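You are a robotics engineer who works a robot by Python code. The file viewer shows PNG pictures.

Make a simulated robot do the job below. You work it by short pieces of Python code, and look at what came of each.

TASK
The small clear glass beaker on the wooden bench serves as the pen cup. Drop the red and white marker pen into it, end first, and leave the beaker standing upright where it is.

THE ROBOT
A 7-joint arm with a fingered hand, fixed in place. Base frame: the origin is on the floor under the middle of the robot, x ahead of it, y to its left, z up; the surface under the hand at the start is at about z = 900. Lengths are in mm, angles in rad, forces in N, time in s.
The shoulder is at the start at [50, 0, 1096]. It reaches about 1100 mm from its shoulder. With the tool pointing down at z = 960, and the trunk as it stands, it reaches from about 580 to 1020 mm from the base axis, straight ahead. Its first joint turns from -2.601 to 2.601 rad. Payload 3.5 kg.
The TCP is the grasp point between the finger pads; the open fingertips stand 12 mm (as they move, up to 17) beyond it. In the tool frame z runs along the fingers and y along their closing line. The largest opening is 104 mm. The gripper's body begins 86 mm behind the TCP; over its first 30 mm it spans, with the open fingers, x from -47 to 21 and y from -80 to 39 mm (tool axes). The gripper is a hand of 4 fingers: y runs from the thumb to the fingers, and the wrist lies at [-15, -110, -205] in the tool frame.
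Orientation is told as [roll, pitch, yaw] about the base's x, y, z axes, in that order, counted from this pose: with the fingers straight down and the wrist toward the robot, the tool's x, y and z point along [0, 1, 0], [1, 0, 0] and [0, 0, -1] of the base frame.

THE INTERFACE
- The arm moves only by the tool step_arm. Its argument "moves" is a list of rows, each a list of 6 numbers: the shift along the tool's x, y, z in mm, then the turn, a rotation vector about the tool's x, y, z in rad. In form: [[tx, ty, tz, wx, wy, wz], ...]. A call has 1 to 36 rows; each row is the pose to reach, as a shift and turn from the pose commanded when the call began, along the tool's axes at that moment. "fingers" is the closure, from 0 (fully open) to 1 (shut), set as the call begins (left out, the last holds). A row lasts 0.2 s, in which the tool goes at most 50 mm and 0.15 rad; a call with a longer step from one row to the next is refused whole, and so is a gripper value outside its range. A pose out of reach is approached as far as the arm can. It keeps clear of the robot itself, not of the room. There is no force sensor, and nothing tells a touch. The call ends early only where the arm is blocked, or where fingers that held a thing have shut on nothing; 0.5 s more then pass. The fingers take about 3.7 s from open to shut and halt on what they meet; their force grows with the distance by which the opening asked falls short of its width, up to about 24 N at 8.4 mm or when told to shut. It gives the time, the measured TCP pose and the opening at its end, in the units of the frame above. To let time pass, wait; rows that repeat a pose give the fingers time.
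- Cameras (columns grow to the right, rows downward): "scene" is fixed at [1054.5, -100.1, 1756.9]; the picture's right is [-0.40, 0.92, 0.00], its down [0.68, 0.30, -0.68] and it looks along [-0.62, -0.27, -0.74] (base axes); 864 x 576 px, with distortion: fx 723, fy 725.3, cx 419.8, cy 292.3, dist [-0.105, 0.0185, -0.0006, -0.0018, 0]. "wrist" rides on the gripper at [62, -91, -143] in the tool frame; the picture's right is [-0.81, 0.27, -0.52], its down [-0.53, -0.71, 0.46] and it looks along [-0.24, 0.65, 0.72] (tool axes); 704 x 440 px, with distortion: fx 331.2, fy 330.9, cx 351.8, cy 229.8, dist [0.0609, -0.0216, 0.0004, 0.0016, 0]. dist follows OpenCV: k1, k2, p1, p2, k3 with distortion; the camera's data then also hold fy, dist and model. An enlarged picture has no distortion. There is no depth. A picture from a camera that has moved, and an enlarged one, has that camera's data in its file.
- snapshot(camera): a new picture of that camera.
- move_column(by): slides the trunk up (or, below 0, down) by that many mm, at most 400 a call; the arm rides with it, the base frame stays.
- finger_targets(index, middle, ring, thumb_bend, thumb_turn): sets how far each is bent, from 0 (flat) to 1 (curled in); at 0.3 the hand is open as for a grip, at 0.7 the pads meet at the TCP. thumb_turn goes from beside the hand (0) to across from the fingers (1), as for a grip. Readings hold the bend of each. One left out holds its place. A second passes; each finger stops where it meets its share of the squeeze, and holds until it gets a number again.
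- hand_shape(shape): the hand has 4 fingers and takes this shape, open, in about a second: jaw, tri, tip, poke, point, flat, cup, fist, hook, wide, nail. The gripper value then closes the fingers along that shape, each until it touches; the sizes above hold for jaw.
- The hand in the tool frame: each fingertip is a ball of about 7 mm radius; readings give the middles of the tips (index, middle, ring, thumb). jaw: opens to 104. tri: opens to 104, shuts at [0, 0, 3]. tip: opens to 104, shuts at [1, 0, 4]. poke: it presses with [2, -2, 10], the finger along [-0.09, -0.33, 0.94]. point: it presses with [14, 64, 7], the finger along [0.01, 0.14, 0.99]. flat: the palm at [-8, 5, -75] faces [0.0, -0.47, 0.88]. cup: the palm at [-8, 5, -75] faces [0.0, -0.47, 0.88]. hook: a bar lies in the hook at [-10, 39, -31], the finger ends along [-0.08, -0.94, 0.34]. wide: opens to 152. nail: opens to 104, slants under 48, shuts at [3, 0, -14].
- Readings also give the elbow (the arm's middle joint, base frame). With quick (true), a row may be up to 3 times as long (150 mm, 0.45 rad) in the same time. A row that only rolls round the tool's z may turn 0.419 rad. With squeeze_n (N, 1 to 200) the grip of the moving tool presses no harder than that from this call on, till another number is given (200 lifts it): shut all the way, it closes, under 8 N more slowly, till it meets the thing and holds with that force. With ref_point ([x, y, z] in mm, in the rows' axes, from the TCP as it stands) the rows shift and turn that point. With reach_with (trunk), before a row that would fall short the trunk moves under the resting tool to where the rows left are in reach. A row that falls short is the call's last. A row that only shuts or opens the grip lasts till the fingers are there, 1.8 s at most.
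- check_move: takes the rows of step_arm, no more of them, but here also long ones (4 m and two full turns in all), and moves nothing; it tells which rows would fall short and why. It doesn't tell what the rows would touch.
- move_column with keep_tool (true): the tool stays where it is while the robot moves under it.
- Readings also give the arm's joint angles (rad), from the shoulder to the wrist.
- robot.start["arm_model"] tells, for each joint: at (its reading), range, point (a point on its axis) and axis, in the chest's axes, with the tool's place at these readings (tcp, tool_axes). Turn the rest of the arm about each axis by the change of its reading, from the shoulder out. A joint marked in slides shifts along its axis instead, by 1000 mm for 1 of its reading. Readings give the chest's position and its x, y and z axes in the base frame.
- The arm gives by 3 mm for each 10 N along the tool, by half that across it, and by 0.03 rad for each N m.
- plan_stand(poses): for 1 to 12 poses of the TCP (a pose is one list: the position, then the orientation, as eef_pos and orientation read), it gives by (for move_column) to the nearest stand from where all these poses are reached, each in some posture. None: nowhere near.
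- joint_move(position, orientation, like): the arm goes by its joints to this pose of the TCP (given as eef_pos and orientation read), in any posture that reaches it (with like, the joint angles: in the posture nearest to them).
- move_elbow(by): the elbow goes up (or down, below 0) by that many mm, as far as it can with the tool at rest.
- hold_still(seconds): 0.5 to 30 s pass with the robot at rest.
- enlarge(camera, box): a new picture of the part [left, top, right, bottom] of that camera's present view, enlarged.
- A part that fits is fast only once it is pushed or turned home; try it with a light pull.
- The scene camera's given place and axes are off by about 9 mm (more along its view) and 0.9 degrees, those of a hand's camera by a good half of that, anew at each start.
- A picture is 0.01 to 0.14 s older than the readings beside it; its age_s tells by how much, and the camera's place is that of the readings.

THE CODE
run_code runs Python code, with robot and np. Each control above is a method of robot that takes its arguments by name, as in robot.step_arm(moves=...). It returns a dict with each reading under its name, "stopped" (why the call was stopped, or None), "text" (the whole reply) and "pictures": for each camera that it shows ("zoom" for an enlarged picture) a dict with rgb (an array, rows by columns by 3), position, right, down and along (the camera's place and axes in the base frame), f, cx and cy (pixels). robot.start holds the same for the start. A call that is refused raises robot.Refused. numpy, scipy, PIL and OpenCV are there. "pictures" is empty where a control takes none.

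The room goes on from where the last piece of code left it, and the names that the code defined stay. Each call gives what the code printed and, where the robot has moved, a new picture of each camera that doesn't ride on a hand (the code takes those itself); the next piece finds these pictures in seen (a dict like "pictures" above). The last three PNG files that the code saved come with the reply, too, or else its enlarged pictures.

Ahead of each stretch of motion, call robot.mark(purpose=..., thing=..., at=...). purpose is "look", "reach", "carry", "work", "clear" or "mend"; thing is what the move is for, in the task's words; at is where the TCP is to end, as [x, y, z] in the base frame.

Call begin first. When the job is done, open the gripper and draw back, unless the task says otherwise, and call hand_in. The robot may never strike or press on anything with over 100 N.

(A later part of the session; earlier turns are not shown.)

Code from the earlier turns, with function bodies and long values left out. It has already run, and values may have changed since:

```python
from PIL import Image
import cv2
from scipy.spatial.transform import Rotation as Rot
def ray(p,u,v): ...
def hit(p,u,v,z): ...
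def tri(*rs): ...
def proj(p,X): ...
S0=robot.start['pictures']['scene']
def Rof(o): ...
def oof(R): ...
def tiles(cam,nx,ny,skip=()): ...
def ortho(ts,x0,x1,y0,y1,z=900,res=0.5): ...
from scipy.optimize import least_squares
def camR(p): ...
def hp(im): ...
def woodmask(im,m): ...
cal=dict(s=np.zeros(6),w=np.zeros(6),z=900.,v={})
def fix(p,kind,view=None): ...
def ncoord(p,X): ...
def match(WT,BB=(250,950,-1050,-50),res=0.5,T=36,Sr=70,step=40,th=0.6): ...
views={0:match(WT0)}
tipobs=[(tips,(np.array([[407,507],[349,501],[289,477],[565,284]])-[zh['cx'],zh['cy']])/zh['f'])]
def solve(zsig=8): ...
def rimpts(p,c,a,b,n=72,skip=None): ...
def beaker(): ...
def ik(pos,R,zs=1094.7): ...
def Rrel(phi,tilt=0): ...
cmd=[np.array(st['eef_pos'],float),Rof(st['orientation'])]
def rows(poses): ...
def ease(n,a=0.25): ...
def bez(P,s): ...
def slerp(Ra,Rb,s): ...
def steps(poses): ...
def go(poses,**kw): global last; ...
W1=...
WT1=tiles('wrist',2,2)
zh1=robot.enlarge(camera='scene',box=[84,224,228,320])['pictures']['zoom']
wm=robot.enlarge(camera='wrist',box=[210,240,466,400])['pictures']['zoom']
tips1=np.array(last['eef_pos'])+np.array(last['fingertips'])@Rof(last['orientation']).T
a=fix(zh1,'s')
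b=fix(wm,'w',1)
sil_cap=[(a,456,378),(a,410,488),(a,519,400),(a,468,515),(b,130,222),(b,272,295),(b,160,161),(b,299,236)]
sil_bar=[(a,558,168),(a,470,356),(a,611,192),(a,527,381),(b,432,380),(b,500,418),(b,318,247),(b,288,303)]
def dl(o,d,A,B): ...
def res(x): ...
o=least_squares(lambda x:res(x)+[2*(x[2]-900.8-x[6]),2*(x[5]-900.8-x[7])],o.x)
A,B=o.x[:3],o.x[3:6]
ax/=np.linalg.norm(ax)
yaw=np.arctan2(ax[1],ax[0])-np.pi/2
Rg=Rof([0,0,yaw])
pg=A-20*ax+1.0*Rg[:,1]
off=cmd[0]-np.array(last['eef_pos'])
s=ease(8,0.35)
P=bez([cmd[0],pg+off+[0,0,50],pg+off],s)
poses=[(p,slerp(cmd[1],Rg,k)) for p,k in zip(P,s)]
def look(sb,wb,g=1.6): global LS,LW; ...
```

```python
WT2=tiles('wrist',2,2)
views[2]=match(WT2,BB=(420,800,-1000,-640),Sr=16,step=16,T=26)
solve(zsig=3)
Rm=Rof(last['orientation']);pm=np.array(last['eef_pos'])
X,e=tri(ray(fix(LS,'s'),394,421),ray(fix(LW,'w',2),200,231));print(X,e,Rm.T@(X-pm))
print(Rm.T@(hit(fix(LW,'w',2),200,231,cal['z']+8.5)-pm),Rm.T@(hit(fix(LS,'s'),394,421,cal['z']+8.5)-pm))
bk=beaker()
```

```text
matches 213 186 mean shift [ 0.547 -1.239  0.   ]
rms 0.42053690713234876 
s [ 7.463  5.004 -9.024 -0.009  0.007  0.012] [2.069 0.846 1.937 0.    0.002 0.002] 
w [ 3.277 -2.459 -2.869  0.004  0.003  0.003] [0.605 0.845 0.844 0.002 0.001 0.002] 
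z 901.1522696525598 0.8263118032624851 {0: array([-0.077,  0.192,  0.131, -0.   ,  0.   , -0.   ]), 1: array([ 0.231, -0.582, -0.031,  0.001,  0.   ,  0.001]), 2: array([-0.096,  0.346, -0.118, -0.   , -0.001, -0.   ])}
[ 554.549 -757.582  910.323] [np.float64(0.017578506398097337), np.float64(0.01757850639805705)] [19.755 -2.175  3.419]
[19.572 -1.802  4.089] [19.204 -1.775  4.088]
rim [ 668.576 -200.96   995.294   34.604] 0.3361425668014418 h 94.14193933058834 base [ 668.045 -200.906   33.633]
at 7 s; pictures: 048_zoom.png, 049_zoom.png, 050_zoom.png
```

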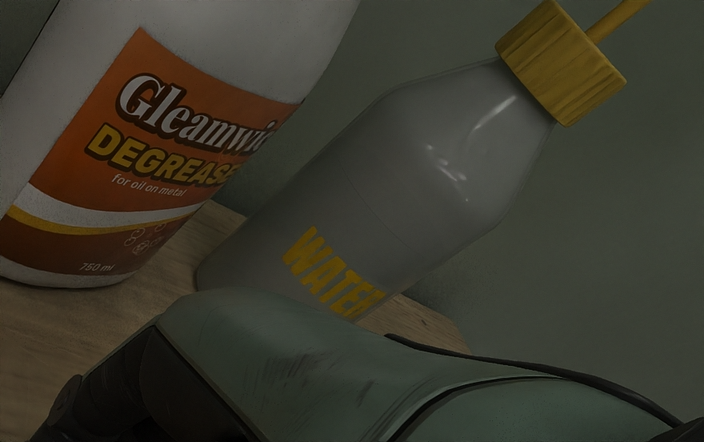

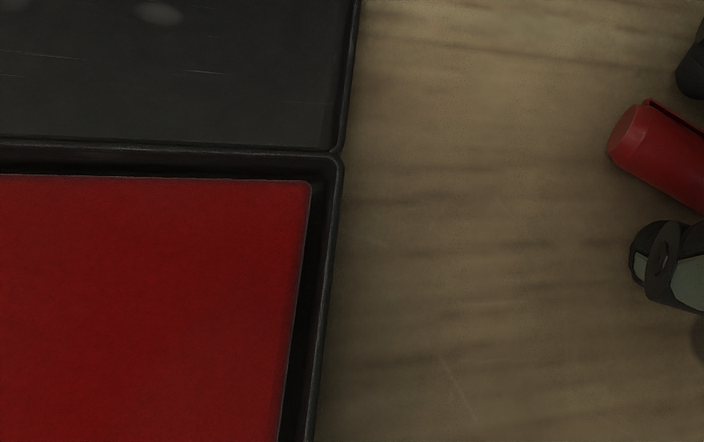

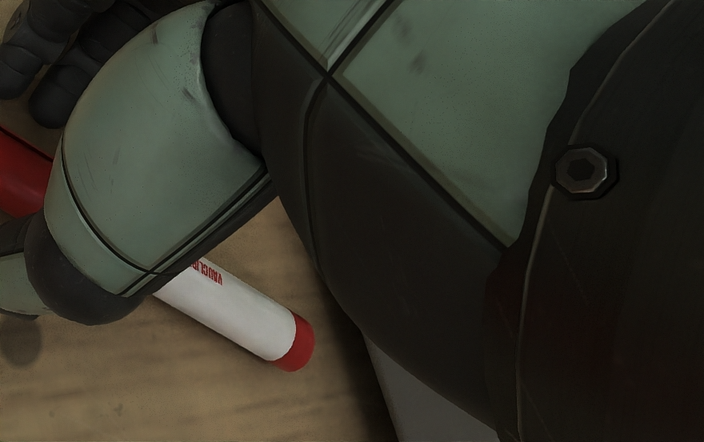

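```python
robot.mark(purpose='reach',thing='red and white marker pen',at=(pm+[0,0,-0.8]).tolist())
go([(cmd[0]+[0,0,-0.8*k],cmd[1]) for k in (0.5,0.8,0.9,0.95,1)],fingers=1.0,squeeze_n=12)
look([90,240,234,336],[260,230,580,430])
```

```text
t: 9.1
eef_pos: [534.9, -763.3, 912.9]
orientation: [0.0, 0.001, -1.258]
opening: 16.0
shape: jaw
bend: [0.66, 0.67, 0.69, 0.62, 1.0]
fingertips: [[5.6, 13.3, 3.7], [-11.0, 12.4, 3.2], [-27.9, 10.0, -0.1], [1.0, -16.3, 2.1]]
joint angles: [0.988, 1.599, 0.223, 0.171, -0.195, -0.983, 0.33]
elbow: [433.3, -577.3, 1115.0]
joints allow a turn about the tool's z of: [1.047, -1.222]
trunk travel left (down, up): [-581.0, 129.0]
chest position: [-0.5, -1.5, 1094.1]
chest axes: [[1.0, 0.0, 0.0005], [0.0, 1.0, 0.0006], [-0.0005, -0.0006, 1.0]]
stopped None cmd [ 534.6   -767.372  912.6  ] [ 0.     0.    -1.266]
at 9 s; pictures: scene, a.png, b.png
```

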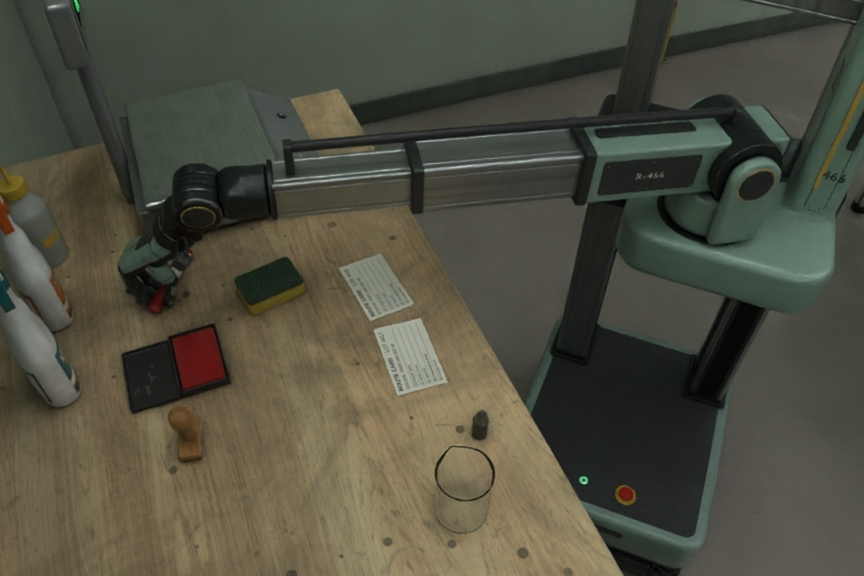

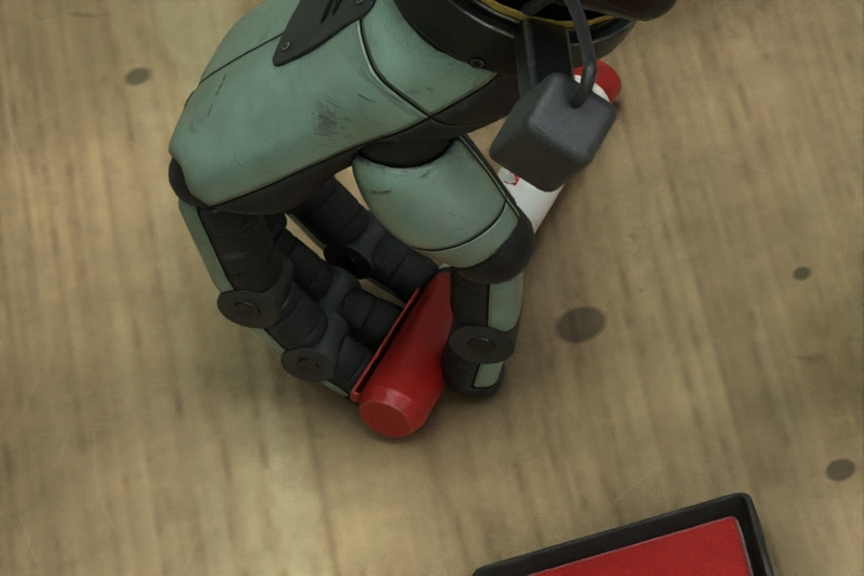

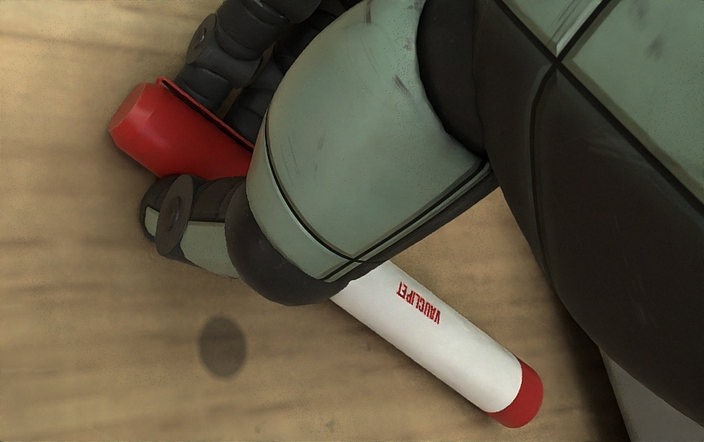

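```python
pl=cmd[0]+[3,10,75]
s=ease(8,0.4);P=bez([cmd[0],cmd[0]+[0,0,45],pl],s)
robot.mark(purpose='carry',thing='red and white marker pen',at=pl.tolist())
go([(p,cmd[1]) for p in P])
look([80,210,224,306],[260,230,580,430])
```

```text
t: 11.1
eef_pos: [537.9, -755.5, 988.5]
orientation: [0.002, 0.001, -1.26]
opening: 12.5
shape: jaw
bend: [0.66, 0.66, 0.69, 0.64, 1.0]
fingertips: [[4.9, 12.0, 4.1], [-11.0, 12.4, 3.2], [-28.0, 8.5, -0.4], [-0.2, -14.7, 3.3]]
joint angles: [0.977, 1.695, 0.223, 0.173, -0.19, -1.077, 0.321]
elbow: [436.5, -571.9, 1181.7]
joints allow a turn about the tool's z of: [1.047, -1.222]
trunk travel left (down, up): [-581.0, 129.0]
chest position: [-0.4, -1.5, 1094.1]
chest axes: [[1.0, 0.0, 0.0005], [0.0, 1.0, 0.0006], [-0.0005, -0.0006, 1.0]]
stopped None cmd [ 537.6   -757.372  987.6  ] [ 0.     0.    -1.266]
at 11 s; pictures: scene, a.png, b.png
```

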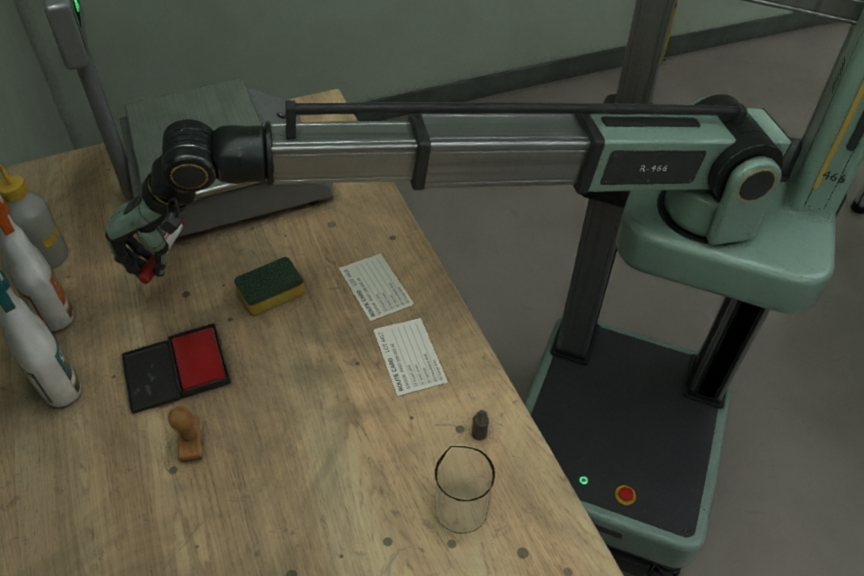

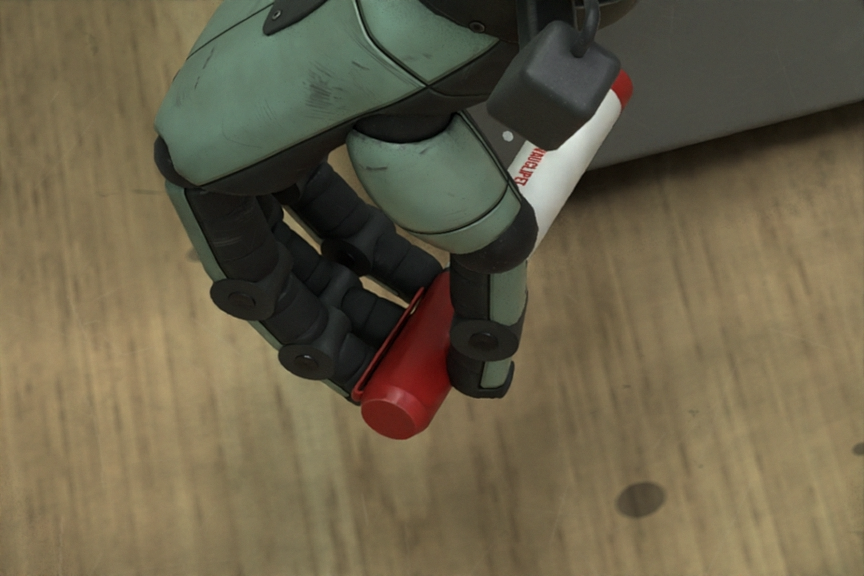

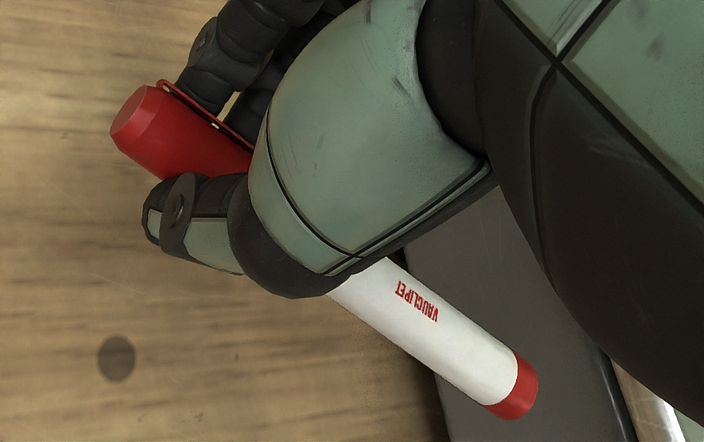

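```python
def inhand(sil_cap,sil_bar,ptsA,ptsB,x0=(19,0,3,-116,-12,3)):
    Rm=Rof(last['orientation']);pm=np.array(last['eef_pos'])
    def res(x):
        A,B=pm+Rm@x[:3],pm+Rm@x[3:6]
        r=[dl(*ray(*s),A,B)-8.5 for s in sil_cap]+[dl(*ray(*s),A,B)-8.2 for s in sil_bar]
        for s in ptsA: o,d=ray(*s);r+=list(np.cross(A-o,d))
        for s in ptsB: o,d=ray(*s);r+=list(0.5*np.cross(B-o,d))
        r+=[0.3*(np.linalg.norm(A-B)-135.5)]
        return r
    o=least_squares(res,x0);print(o.x,np.std(o.fun));return o.x[:3],o.x[3:]
a=fix(LS,'s');b=fix(LW,'w')
At,Bt=inhand([(a,426,424),(b,157,178)],[(a,510,168),(a,540,242),(a,621,112),(b,327,294),(b,482,405),(b,387,257),(b,512,349)],[(a,388,418),(b,128,111)],[(b,513,389)])
dt=(At-Bt)/np.linalg.norm(At-Bt);print(dt)
def Rup(phi,dt):
    R=Rrel(phi);v=R@dt;k=np.cross(v,[0,0,1]);return Rot.from_rotvec(k/np.linalg.norm(k)*np.arccos(v[2])).as_matrix()@R
for phi in (30,40,50):
    Rr=Rup(np.radians(phi),dt);pa=np.array([bk[0],bk[1],bk[2]+30])-Rr@Bt
    s=ease(24);P=bez([cmd[0],cmd[0]+[10,60,140],pa+[-30,-170,50],pa],s)
    poses=[(p,slerp(cmd[1],Rr,np.clip((k-0.03)/0.87,0,1))) for p,k in zip(P,s)]
    print(phi,pa,steps(poses),ik(pa,Rr),ik(pa-[0,0,108],Rr),min(ik(*q)['q6'] for q in poses),min(ik(*q)['L'] for q in poses))
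    print(robot.check_move(moves=rows(poses+[(pa-[0,0,108],Rr)]))['text'])
    if phi==40:
        for p,R in poses: print(p.round(),(p+R@Bt).round(),ik(p,R))
```

```text
[  19.191    2.207    3.014 -116.478   -9.027    7.616] 0.7022625295063419
[ 0.996  0.082 -0.034]
30 [ 665.093 -202.254 1142.31 ] (np.float64(34.64850653445064), 0.09962192078096727) {'wrist': array([ 433., -211., 1125.]), 'L': 438, 'elev': 4, 'q6': np.float64(0.38)} {'wrist': array([ 433., -211., 1017.]), 'L': 443, 'elev': -10, 'q6': np.float64(0.43)} 0.38 438
every row is in reach
fingertips at the last pose, as now bent (base frame): [[676.0, -208.0, 1041.0], [675.0, -210.0, 1025.0], [671.0, -211.0, 1008.0], [661.0, -185.0, 1033.0]]
40 [ 665.371 -202.839 1142.31 ] (np.float64(34.622268534170395), 0.10179448537801478) {'wrist': array([ 438., -252., 1125.]), 'L': 463, 'elev': 4, 'q6': np.float64(0.63)} {'wrist': array([ 438., -252., 1017.]), 'L': 469, 'elev': -10, 'q6': np.float64(0.65)} 0.63 463
every row is in reach
fingertips at the last pose, as now bent (base frame): [[677.0, -207.0, 1041.0], [677.0, -209.0, 1025.0], [673.0, -210.0, 1008.0], [658.0, -187.0, 1033.0]]
[ 538. -756.  990.] [ 424. -783.  983.] {'wrist': array([ 490., -656., 1195.]), 'L': 796, 'elev': 7, 'q6': np.float64(1.08)}
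[ 538. -752.  998.] [ 425. -779.  990.] {'wrist': array([ 491., -652., 1203.]), 'L': 794, 'elev': 8, 'q6': np.float64(1.09)}
[ 540. -745. 1010.] [ 426. -772. 1000.] {'wrist': array([ 488., -647., 1215.]), 'L': 790, 'elev': 9, 'q6': np.float64(1.1)}
[ 543. -733. 1026.] [ 430. -761. 1010.] {'wrist': array([ 479., -641., 1231.]), 'L': 782, 'elev': 10, 'q6': np.float64(1.12)}
[ 547. -715. 1044.] [ 436. -744. 1020.] {'wrist': array([ 468., -631., 1247.]), 'L': 771, 'elev': 11, 'q6': np.float64(1.13)}
[ 552. -691. 1064.] [ 445. -721. 1029.] {'wrist': array([ 456., -616., 1263.]), 'L': 756, 'elev': 13, 'q6': np.float64(1.14)}
[ 559. -662. 1082.] [ 456. -693. 1037.] {'wrist': array([ 444., -599., 1274.]), 'L': 738, 'elev': 14, 'q6': np.float64(1.15)}
[ 567. -632. 1098.] [ 469. -663. 1042.] {'wrist': array([ 433., -580., 1281.]), 'L': 719, 'elev': 15, 'q6': np.float64(1.16)}
[ 574. -601. 1111.] [ 483. -632. 1045.] {'wrist': array([ 424., -560., 1284.]), 'L': 699, 'elev': 16, 'q6': np.float64(1.15)}
[ 582. -569. 1122.] [ 497. -599. 1048.] {'wrist': array([ 416., -540., 1283.]), 'L': 678, 'elev': 16, 'q6': np.float64(1.14)}
[ 590. -537. 1132.] [ 513. -566. 1049.] {'wrist': array([ 410., -518., 1278.]), 'L': 656, 'elev': 16, 'q6': np.float64(1.13)}
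[ 598. -504. 1140.] [ 530. -531. 1049.] {'wrist': array([ 405., -496., 1271.]), 'L': 634, 'elev': 16, 'q6': np.float64(1.1)}
[ 606. -471. 1147.] [ 547. -495. 1049.] {'wrist': array([ 402., -473., 1260.]), 'L': 612, 'elev': 16, 'q6': np.float64(1.07)}
[ 614. -438. 1152.] [ 564. -459. 1048.] {'wrist': array([ 401., -450., 1246.]), 'L': 590, 'elev': 15, 'q6': np.float64(1.03)}
[ 622. -404. 1156.] [ 582. -422. 1047.] {'wrist': array([ 402., -425., 1230.]), 'L': 568, 'elev': 14, 'q6': np.float64(0.98)}
[ 630. -371. 1158.] [ 600. -384. 1046.] {'wrist': array([ 405., -400., 1211.]), 'L': 546, 'elev': 12, 'q6': np.float64(0.93)}
[ 638. -337. 1159.] [ 618. -346. 1044.] {'wrist': array([ 410., -373., 1191.]), 'L': 526, 'elev': 11, 'q6': np.float64(0.87)}
[ 645. -303. 1158.] [ 636. -307. 1042.] {'wrist': array([ 416., -346., 1168.]), 'L': 508, 'elev': 8, 'q6': np.float64(0.81)}
[ 652. -272. 1156.] [ 652. -272. 1039.] {'wrist': array([ 424., -320., 1145.]), 'L': 494, 'elev': 6, 'q6': np.float64(0.76)}
[ 657. -247. 1152.] [ 660. -245. 1035.] {'wrist': array([ 430., -296., 1135.]), 'L': 483, 'elev': 5, 'q6': np.float64(0.72)}
[ 661. -228. 1149.] [ 664. -226. 1032.] {'wrist': array([ 433., -276., 1131.]), 'L': 474, 'elev': 4, 'q6': np.float64(0.68)}
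[ 663. -214. 1145.] [ 667. -212. 1028.] {'wrist': array([ 436., -263., 1128.]), 'L': 468, 'elev': 4, 'q6': np.float64(0.65)}
[ 665. -206. 1143.] [ 668. -204. 1026.] {'wrist': array([ 438., -254., 1126.]), 'L': 464, 'elev': 4, 'q6': np.float64(0.63)}
[ 665. -203. 1142.] [ 669. -201. 1025.] {'wrist': array([ 438., -252., 1125.]), 'L': 463, 'elev': 4, 'q6': np.float64(0.63)}
50 [ 665.746 -203.367 1142.31 ] (np.float64(34.600098848980984), 0.10486276883548748) {'wrist': array([ 450., -291., 1125.]), 'L': 495, 'elev': 4, 'q6': np.float64(0.86)} {'wrist': array([ 450., -291., 1017.]), 'L': 501, 'elev': -9, 'q6': np.float64(0.87)} 0.86 495
every row is in reach
fingertips at the last pose, as now bent (base frame): [[678.0, -206.0, 1041.0], [678.0, -208.0, 1025.0], [675.0, -209.0, 1008.0], [656.0, -189.0, 1033.0]]
at 11 s; pictures: scene
```

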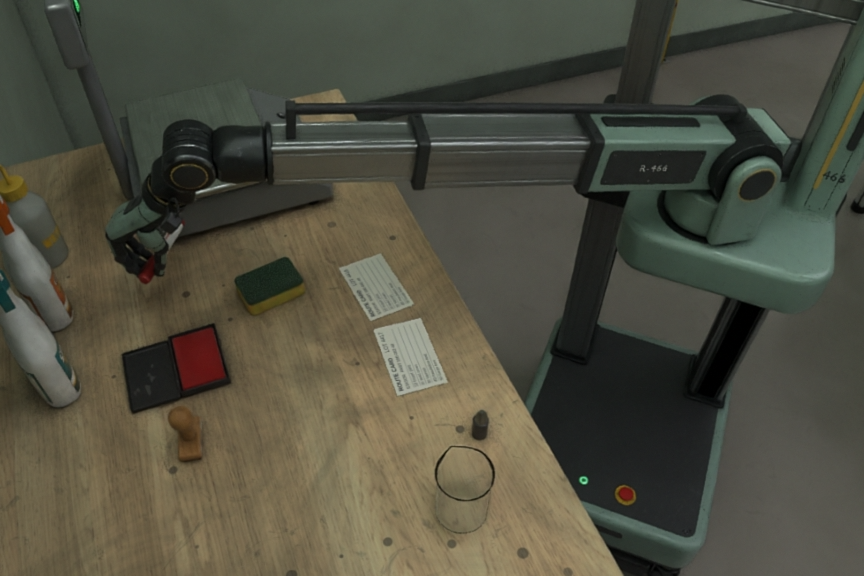

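```python
Rr=Rup(np.radians(35),dt);pa=np.array([bk[0],bk[1],bk[2]+28])-Rr@Bt
s=ease(24);P=bez([cmd[0],cmd[0]+[10,60,140],pa+[-30,-170,50],pa],s)
poses=[(p,slerp(cmd[1],Rr,np.clip((k-0.02)/0.93,0,1))) for p,k in zip(P,s)]
c=robot.check_move(moves=rows(poses));print(steps(poses),c['text'])
if 'every row is in reach' in c['text']:
    robot.mark(purpose='carry',thing='red and white marker pen',at=pa.tolist())
    go(poses)
    look([330,380,624,576],[260,230,580,430])
```

```text
(np.float64(34.606556698957085), 0.09410204175329615) every row is in reach
fingertips at the last pose, as now bent (base frame): [[676.0, -208.0, 1147.0], [676.0, -210.0, 1131.0], [672.0, -210.0, 1114.0], [660.0, -186.0, 1139.0]]
t: 16.7
eef_pos: [665.9, -200.1, 1141.1]
orientation: [1.535, -0.086, -0.961]
opening: 13.6
shape: jaw
bend: [0.67, 0.66, 0.68, 0.63, 1.0]
fingertips: [[4.9, 12.0, 4.1], [-11.2, 11.1, 4.2], [-28.9, 10.5, 0.3], [-0.7, -15.8, 2.9]]
joint angles: [0.534, 1.634, 0.045, 0.003, 1.501, -0.497, 0.002]
elbow: [350.3, -178.9, 1121.0]
joints allow a turn about the tool's z of: [0.0, 0.0]
trunk travel left (down, up): [-581.0, 129.0]
chest position: [-0.5, -0.7, 1094.1]
chest axes: [[1.0, 0.0, 0.0005], [0.0, 1.0, -0.0001], [-0.0005, 0.0001, 1.0]]
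stopped None cmd [ 665.219 -202.553 1140.31 ] [ 1.537 -0.083 -0.959]
at 17 s; pictures: scene, a.png, b.png
```

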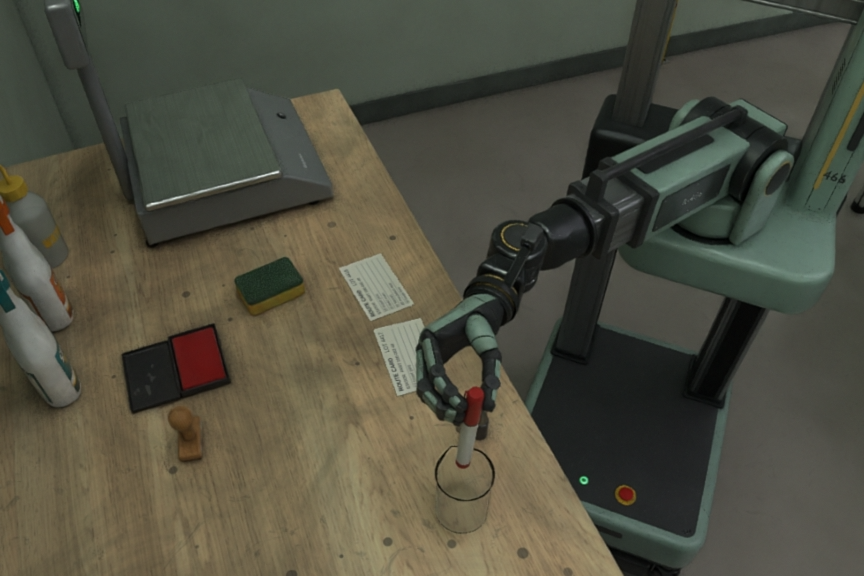

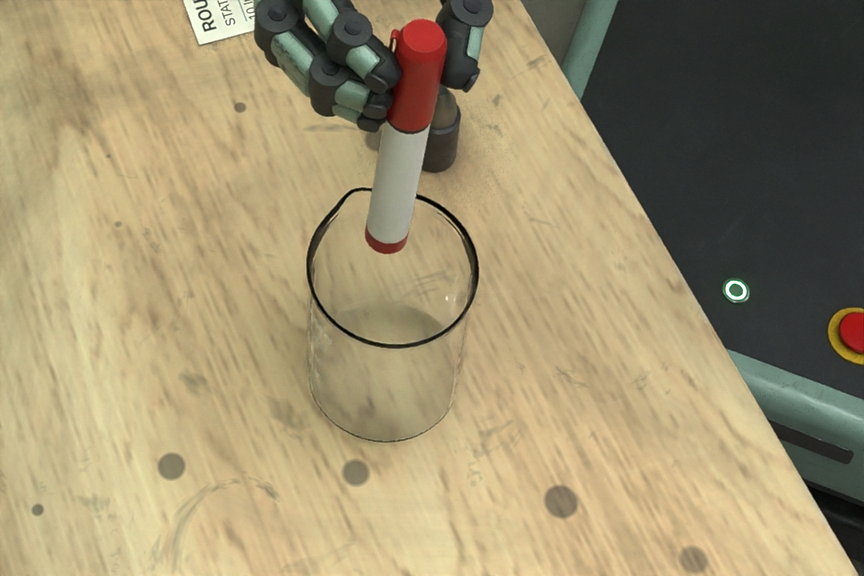

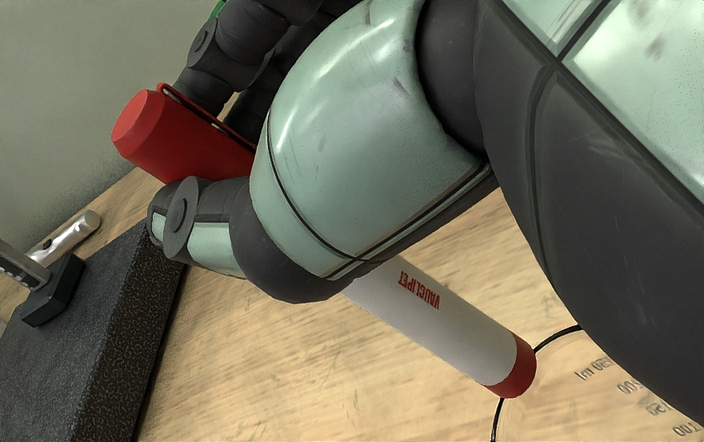

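```python
a=fix(LS,'s');b=fix(LW,'w')
At,Bt=inhand([(b,160,181),(a,445,52),(a,432,120)],[(a,383,137),(a,368,222),(a,427,137),(a,409,230),(b,343,291),(b,480,384),(b,399,255),(b,511,333)],[(a,424,35),(b,130,116)],[(b,512,369),(a,386,237)])
Rm=Rof(last['orientation']);pm=np.array(last['eef_pos'])
print('top',pm+Rm@At,'bottom',pm+Rm@Bt,'beaker',bk)
for uv in((580,327),(555,336),(536,349),(499,401),(493,438)):
    print(np.linalg.norm(hit(b,*uv,bk[2])[:2]-bk[:2]))
t=np.linspace(0,2*np.pi,60);rim=np.c_[bk[0]+bk[3]*np.cos(t),bk[1]+bk[3]*np.sin(t),np.full(60,bk[2])]
tp=pm+np.array(last['fingertips'])@Rm.T;print(tp)
Wf=robot.snapshot(camera='wrist')['pictures']['wrist']
for p,n in((a,'a.png'),(fix(Wf,'w'),'b.png')):
    im=p['rgb'].copy()
    for u,v in proj(p,np.r_[rim,tp]): cv2.circle(im,(int(round(u)),int(round(v))),1,(0,255,255),-1)
    Image.fromarray(im).save(n)
```

```text
[  18.772   -0.741    0.044 -116.556   -3.858    7.831] 0.27138125614575687
top [ 665.141 -197.764 1159.726] bottom [ 672.438 -203.078 1024.438] beaker [ 668.576 -200.96   995.294   34.604]
31.572956526600645
31.5293821814976
31.514957041536928
32.542611708859965
32.24049973259183
[[ 676.016 -207.119 1146.863]
 [ 675.904 -207.79  1130.752]
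 [ 672.71  -211.131 1113.216]
 [ 659.28  -185.607 1138.943]]
at 17 s; pictures: a.png, b.png
```

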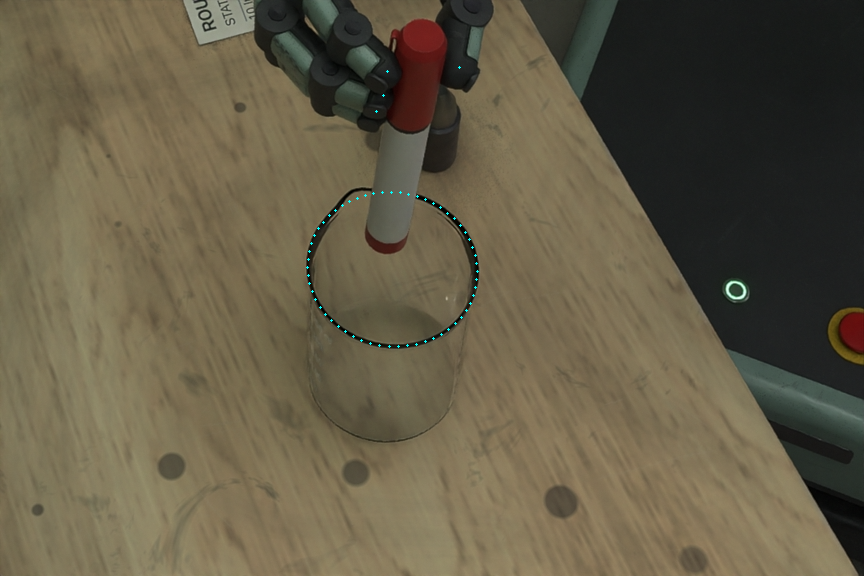

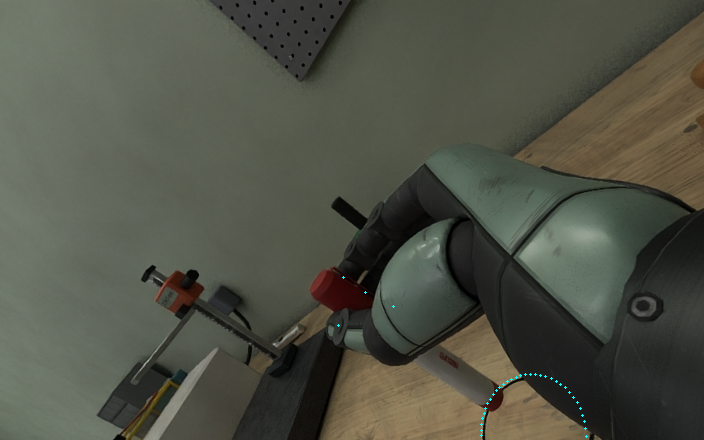

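```python
pd=cmd[0]+np.array([-2.5,0.5,1043.5-pm[2]])
s=ease(10,0.35);P=bez([cmd[0],pd+[0,0,70],pd],s)
poses=[(p,cmd[1]) for p in P]
c=robot.check_move(moves=rows(poses));print(c['text'])
if 'every row is in reach' in c['text']:
    robot.mark(purpose='carry',thing='red and white marker pen',at=pd.tolist())
    go(poses)
    look([345,385,585,545],[260,230,580,430],1.2)
```

```text
every row is in reach
fingertips at the last pose, as now bent (base frame): [[674.0, -207.0, 1049.0], [674.0, -209.0, 1033.0], [671.0, -212.0, 1016.0], [657.0, -185.0, 1041.0]]
t: 19.4
eef_pos: [664.1, -199.8, 1042.8]
orientation: [1.535, -0.086, -0.961]
opening: 13.1
shape: jaw
bend: [0.66, 0.66, 0.68, 0.64, 1.0]
fingertips: [[6.1, 11.9, 3.9], [-11.2, 11.1, 4.2], [-27.8, 10.1, 1.6], [0.0, -16.7, 3.1]]
joint angles: [0.536, 1.415, 0.047, 0.005, 1.892, -0.527, -0.443]
elbow: [349.5, -180.7, 1039.9]
joints allow a turn about the tool's z of: [0.0, -2.793]
trunk travel left (down, up): [-581.0, 129.0]
chest position: [-0.5, -0.7, 1094.1]
chest axes: [[1.0, 0.0, 0.0005], [0.0, 1.0, -0.0001], [-0.0005, 0.0001, 1.0]]
stopped None cmd [ 662.719 -202.053 1042.71 ] [ 1.537 -0.083 -0.959]
at 19 s; pictures: scene, a.png, b.png
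```

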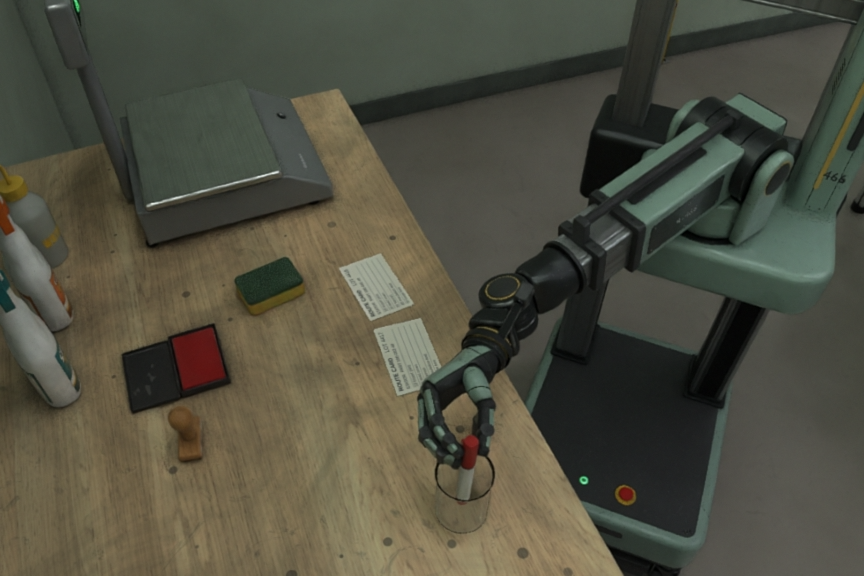

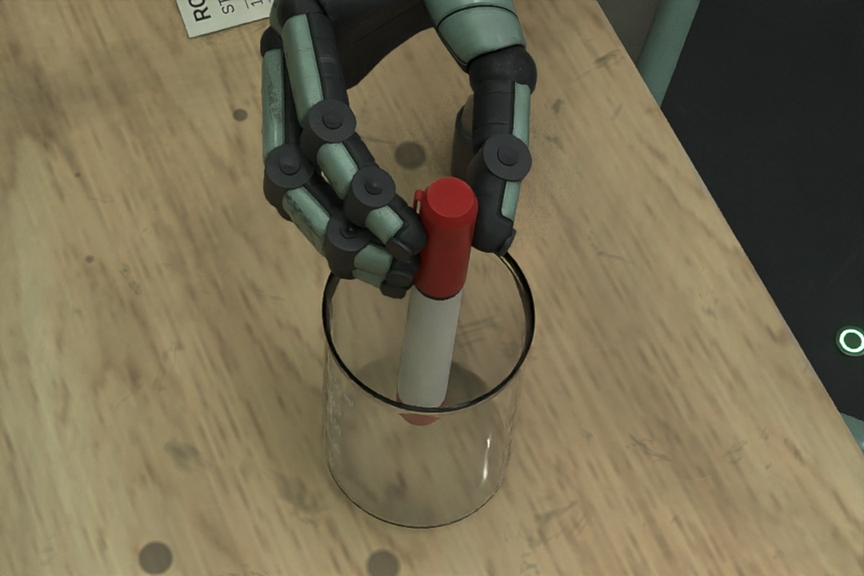

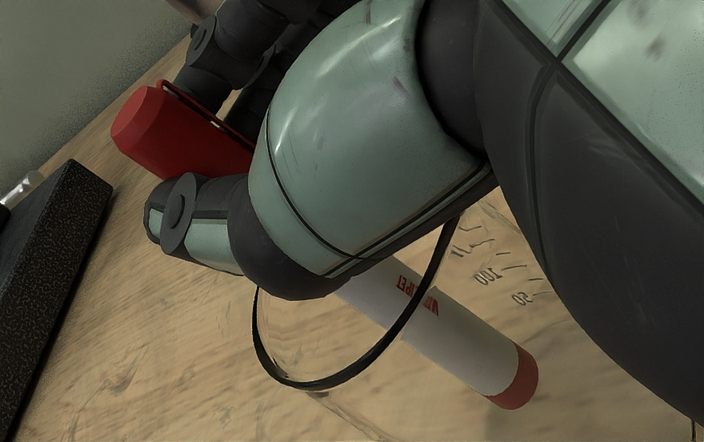

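```python
robot.mark(purpose='clear',thing='red and white marker pen',at=cmd[0].tolist())
go([(cmd[0],cmd[1])],fingers=0.4)
look([345,385,585,545],[260,230,580,430],1.2)
```

```text
t: 21.1
eef_pos: [664.2, -199.7, 1042.7]
orientation: [1.535, -0.086, -0.961]
opening: 60.7
shape: jaw
bend: [0.46, 0.46, 0.46, 0.47, 1.0]
fingertips: [[5.6, 38.0, 3.6], [-10.9, 38.5, 4.0], [-27.9, 38.9, 0.3], [-0.5, -38.9, 3.1]]
joint angles: [0.536, 1.415, 0.047, 0.005, 1.89, -0.527, -0.443]
elbow: [349.5, -180.7, 1039.9]
joints allow a turn about the tool's z of: [0.0, -2.793]
trunk travel left (down, up): [-581.0, 129.0]
chest position: [-0.5, -0.7, 1094.1]
chest axes: [[1.0, 0.0, 0.0005], [0.0, 1.0, -0.0001], [-0.0005, 0.0001, 1.0]]
stopped None cmd [ 662.719 -202.053 1042.71 ] [ 1.537 -0.083 -0.959]
at 21 s; pictures: scene, a.png, b.png
```

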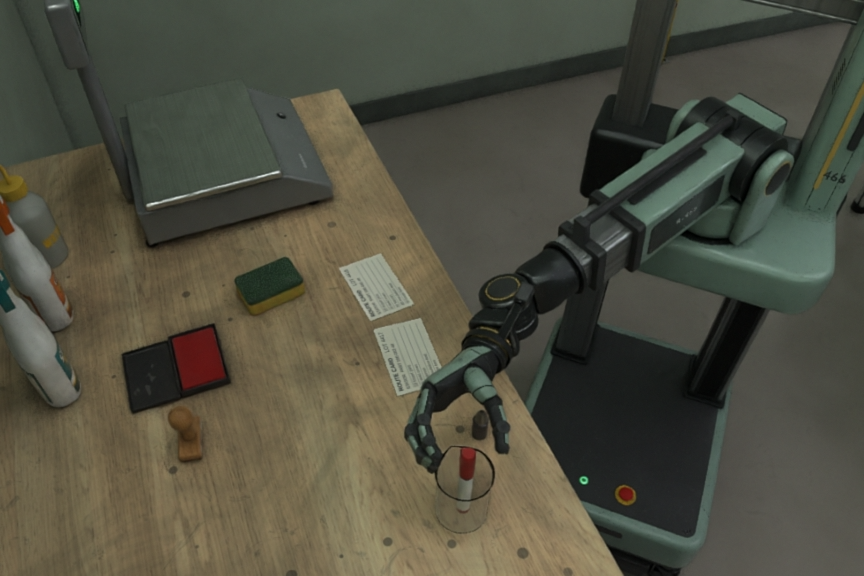

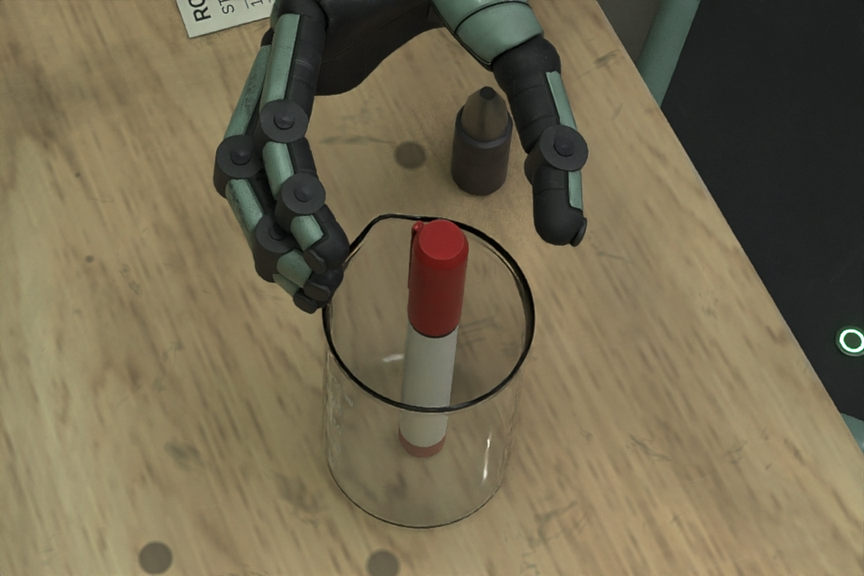

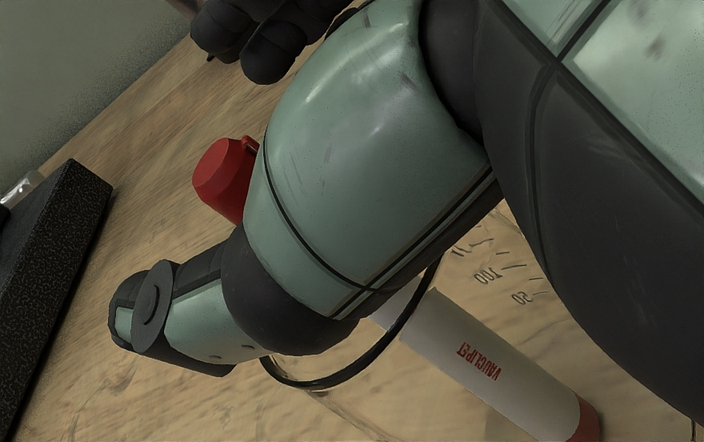

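```python
pe=cmd[0]+[-45,-45,150]
s=ease(9,0.35);P=bez([cmd[0],cmd[0]+[0,0,100],pe],s)
poses=[(p,cmd[1]) for p in P]
c=robot.check_move(moves=rows(poses));print(c['text'])
if 'every row is in reach' in c['text']:
    robot.mark(purpose='clear',thing='red and white marker pen',at=pe.tolist())
    go(poses,fingers=0.0)
    zf=robot.enlarge(camera='scene',box=[365,400,575,540])['pictures']['zoom']
    Image.fromarray(zf['rgb']).save('a.png')
    sf=robot.snapshot(camera='scene')['pictures']['scene']
    Image.fromarray(np.clip(np.abs(sf['rgb'].astype(int)-S0['rgb'])*3,0,255).astype(np.uint8)).save('b.png')
```

```text
every row is in reach
fingertips at the last pose, as now bent (base frame): [[644.0, -273.0, 1202.0], [644.0, -275.0, 1185.0], [641.0, -279.0, 1168.0], [599.0, -212.0, 1190.0]]
t: 23.5
eef_pos: [618.8, -245.0, 1192.0]
orientation: [1.534, -0.084, -0.962]
opening: 97.0
shape: jaw
bend: [0.31, 0.3, 0.3, 0.33, 0.97]
fingertips: [[6.2, 57.7, 3.0], [-11.5, 59.3, 4.0], [-28.1, 59.2, 1.7], [0.1, -59.2, 1.8]]
joint angles: [0.679, 1.754, 0.038, 0.003, 1.365, -0.656, 0.183]
elbow: [313.8, -212.5, 1156.2]
joints allow a turn about the tool's z of: [2.618, -2.967]
trunk travel left (down, up): [-581.0, 129.0]
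chest position: [-0.6, -0.8, 1094.1]
chest axes: [[1.0, 0.0, 0.0006], [0.0, 1.0, 0.0], [-0.0006, 0.0, 1.0]]
stopped None cmd [ 617.719 -247.053 1192.71 ] [ 1.537 -0.083 -0.959]
at 24 s; pictures: scene, a.png, b.png
```

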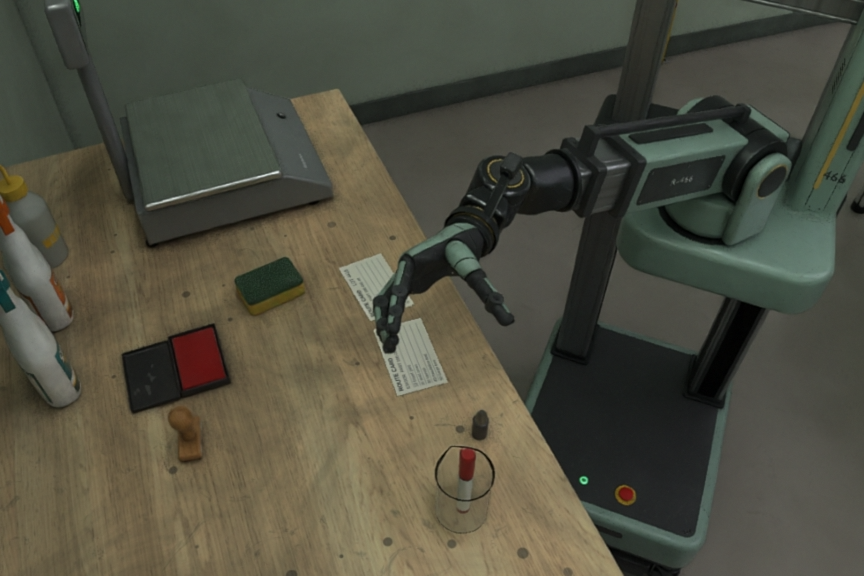

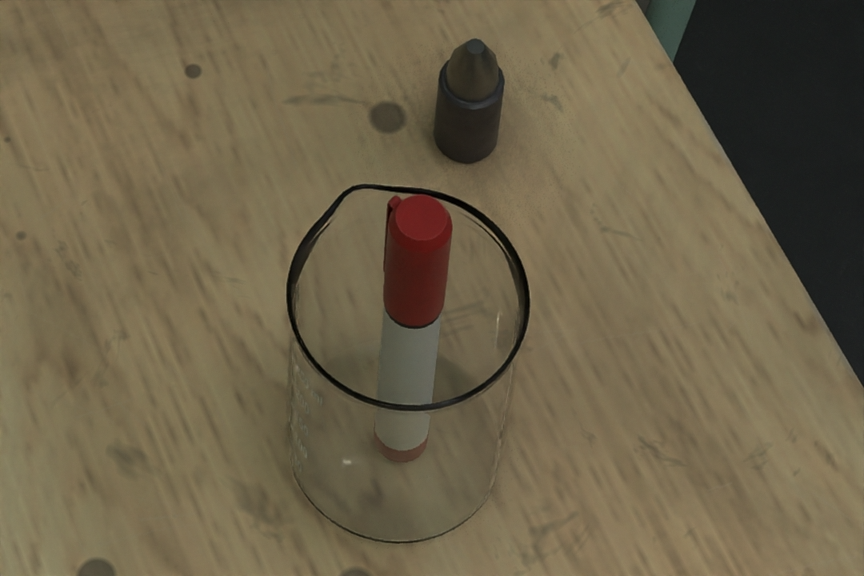

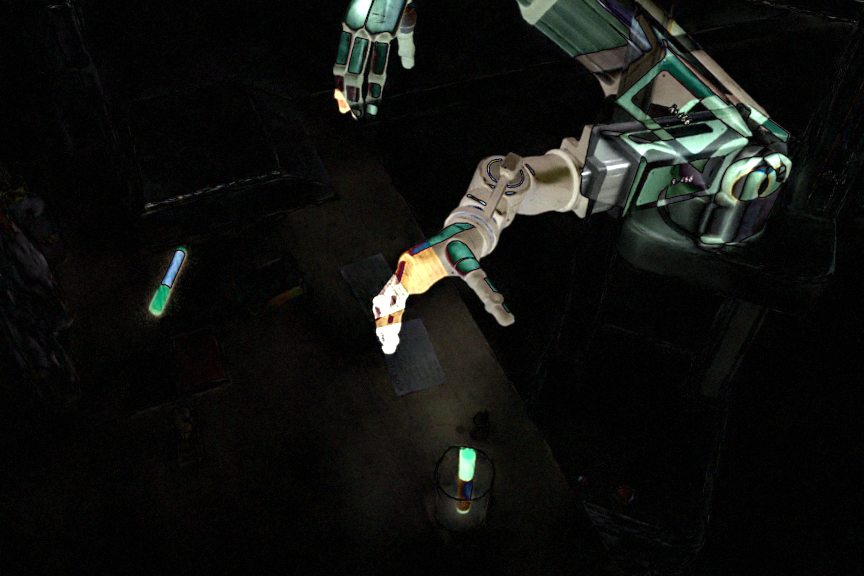

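Request:
hand_in()

```text
Handed in.
```

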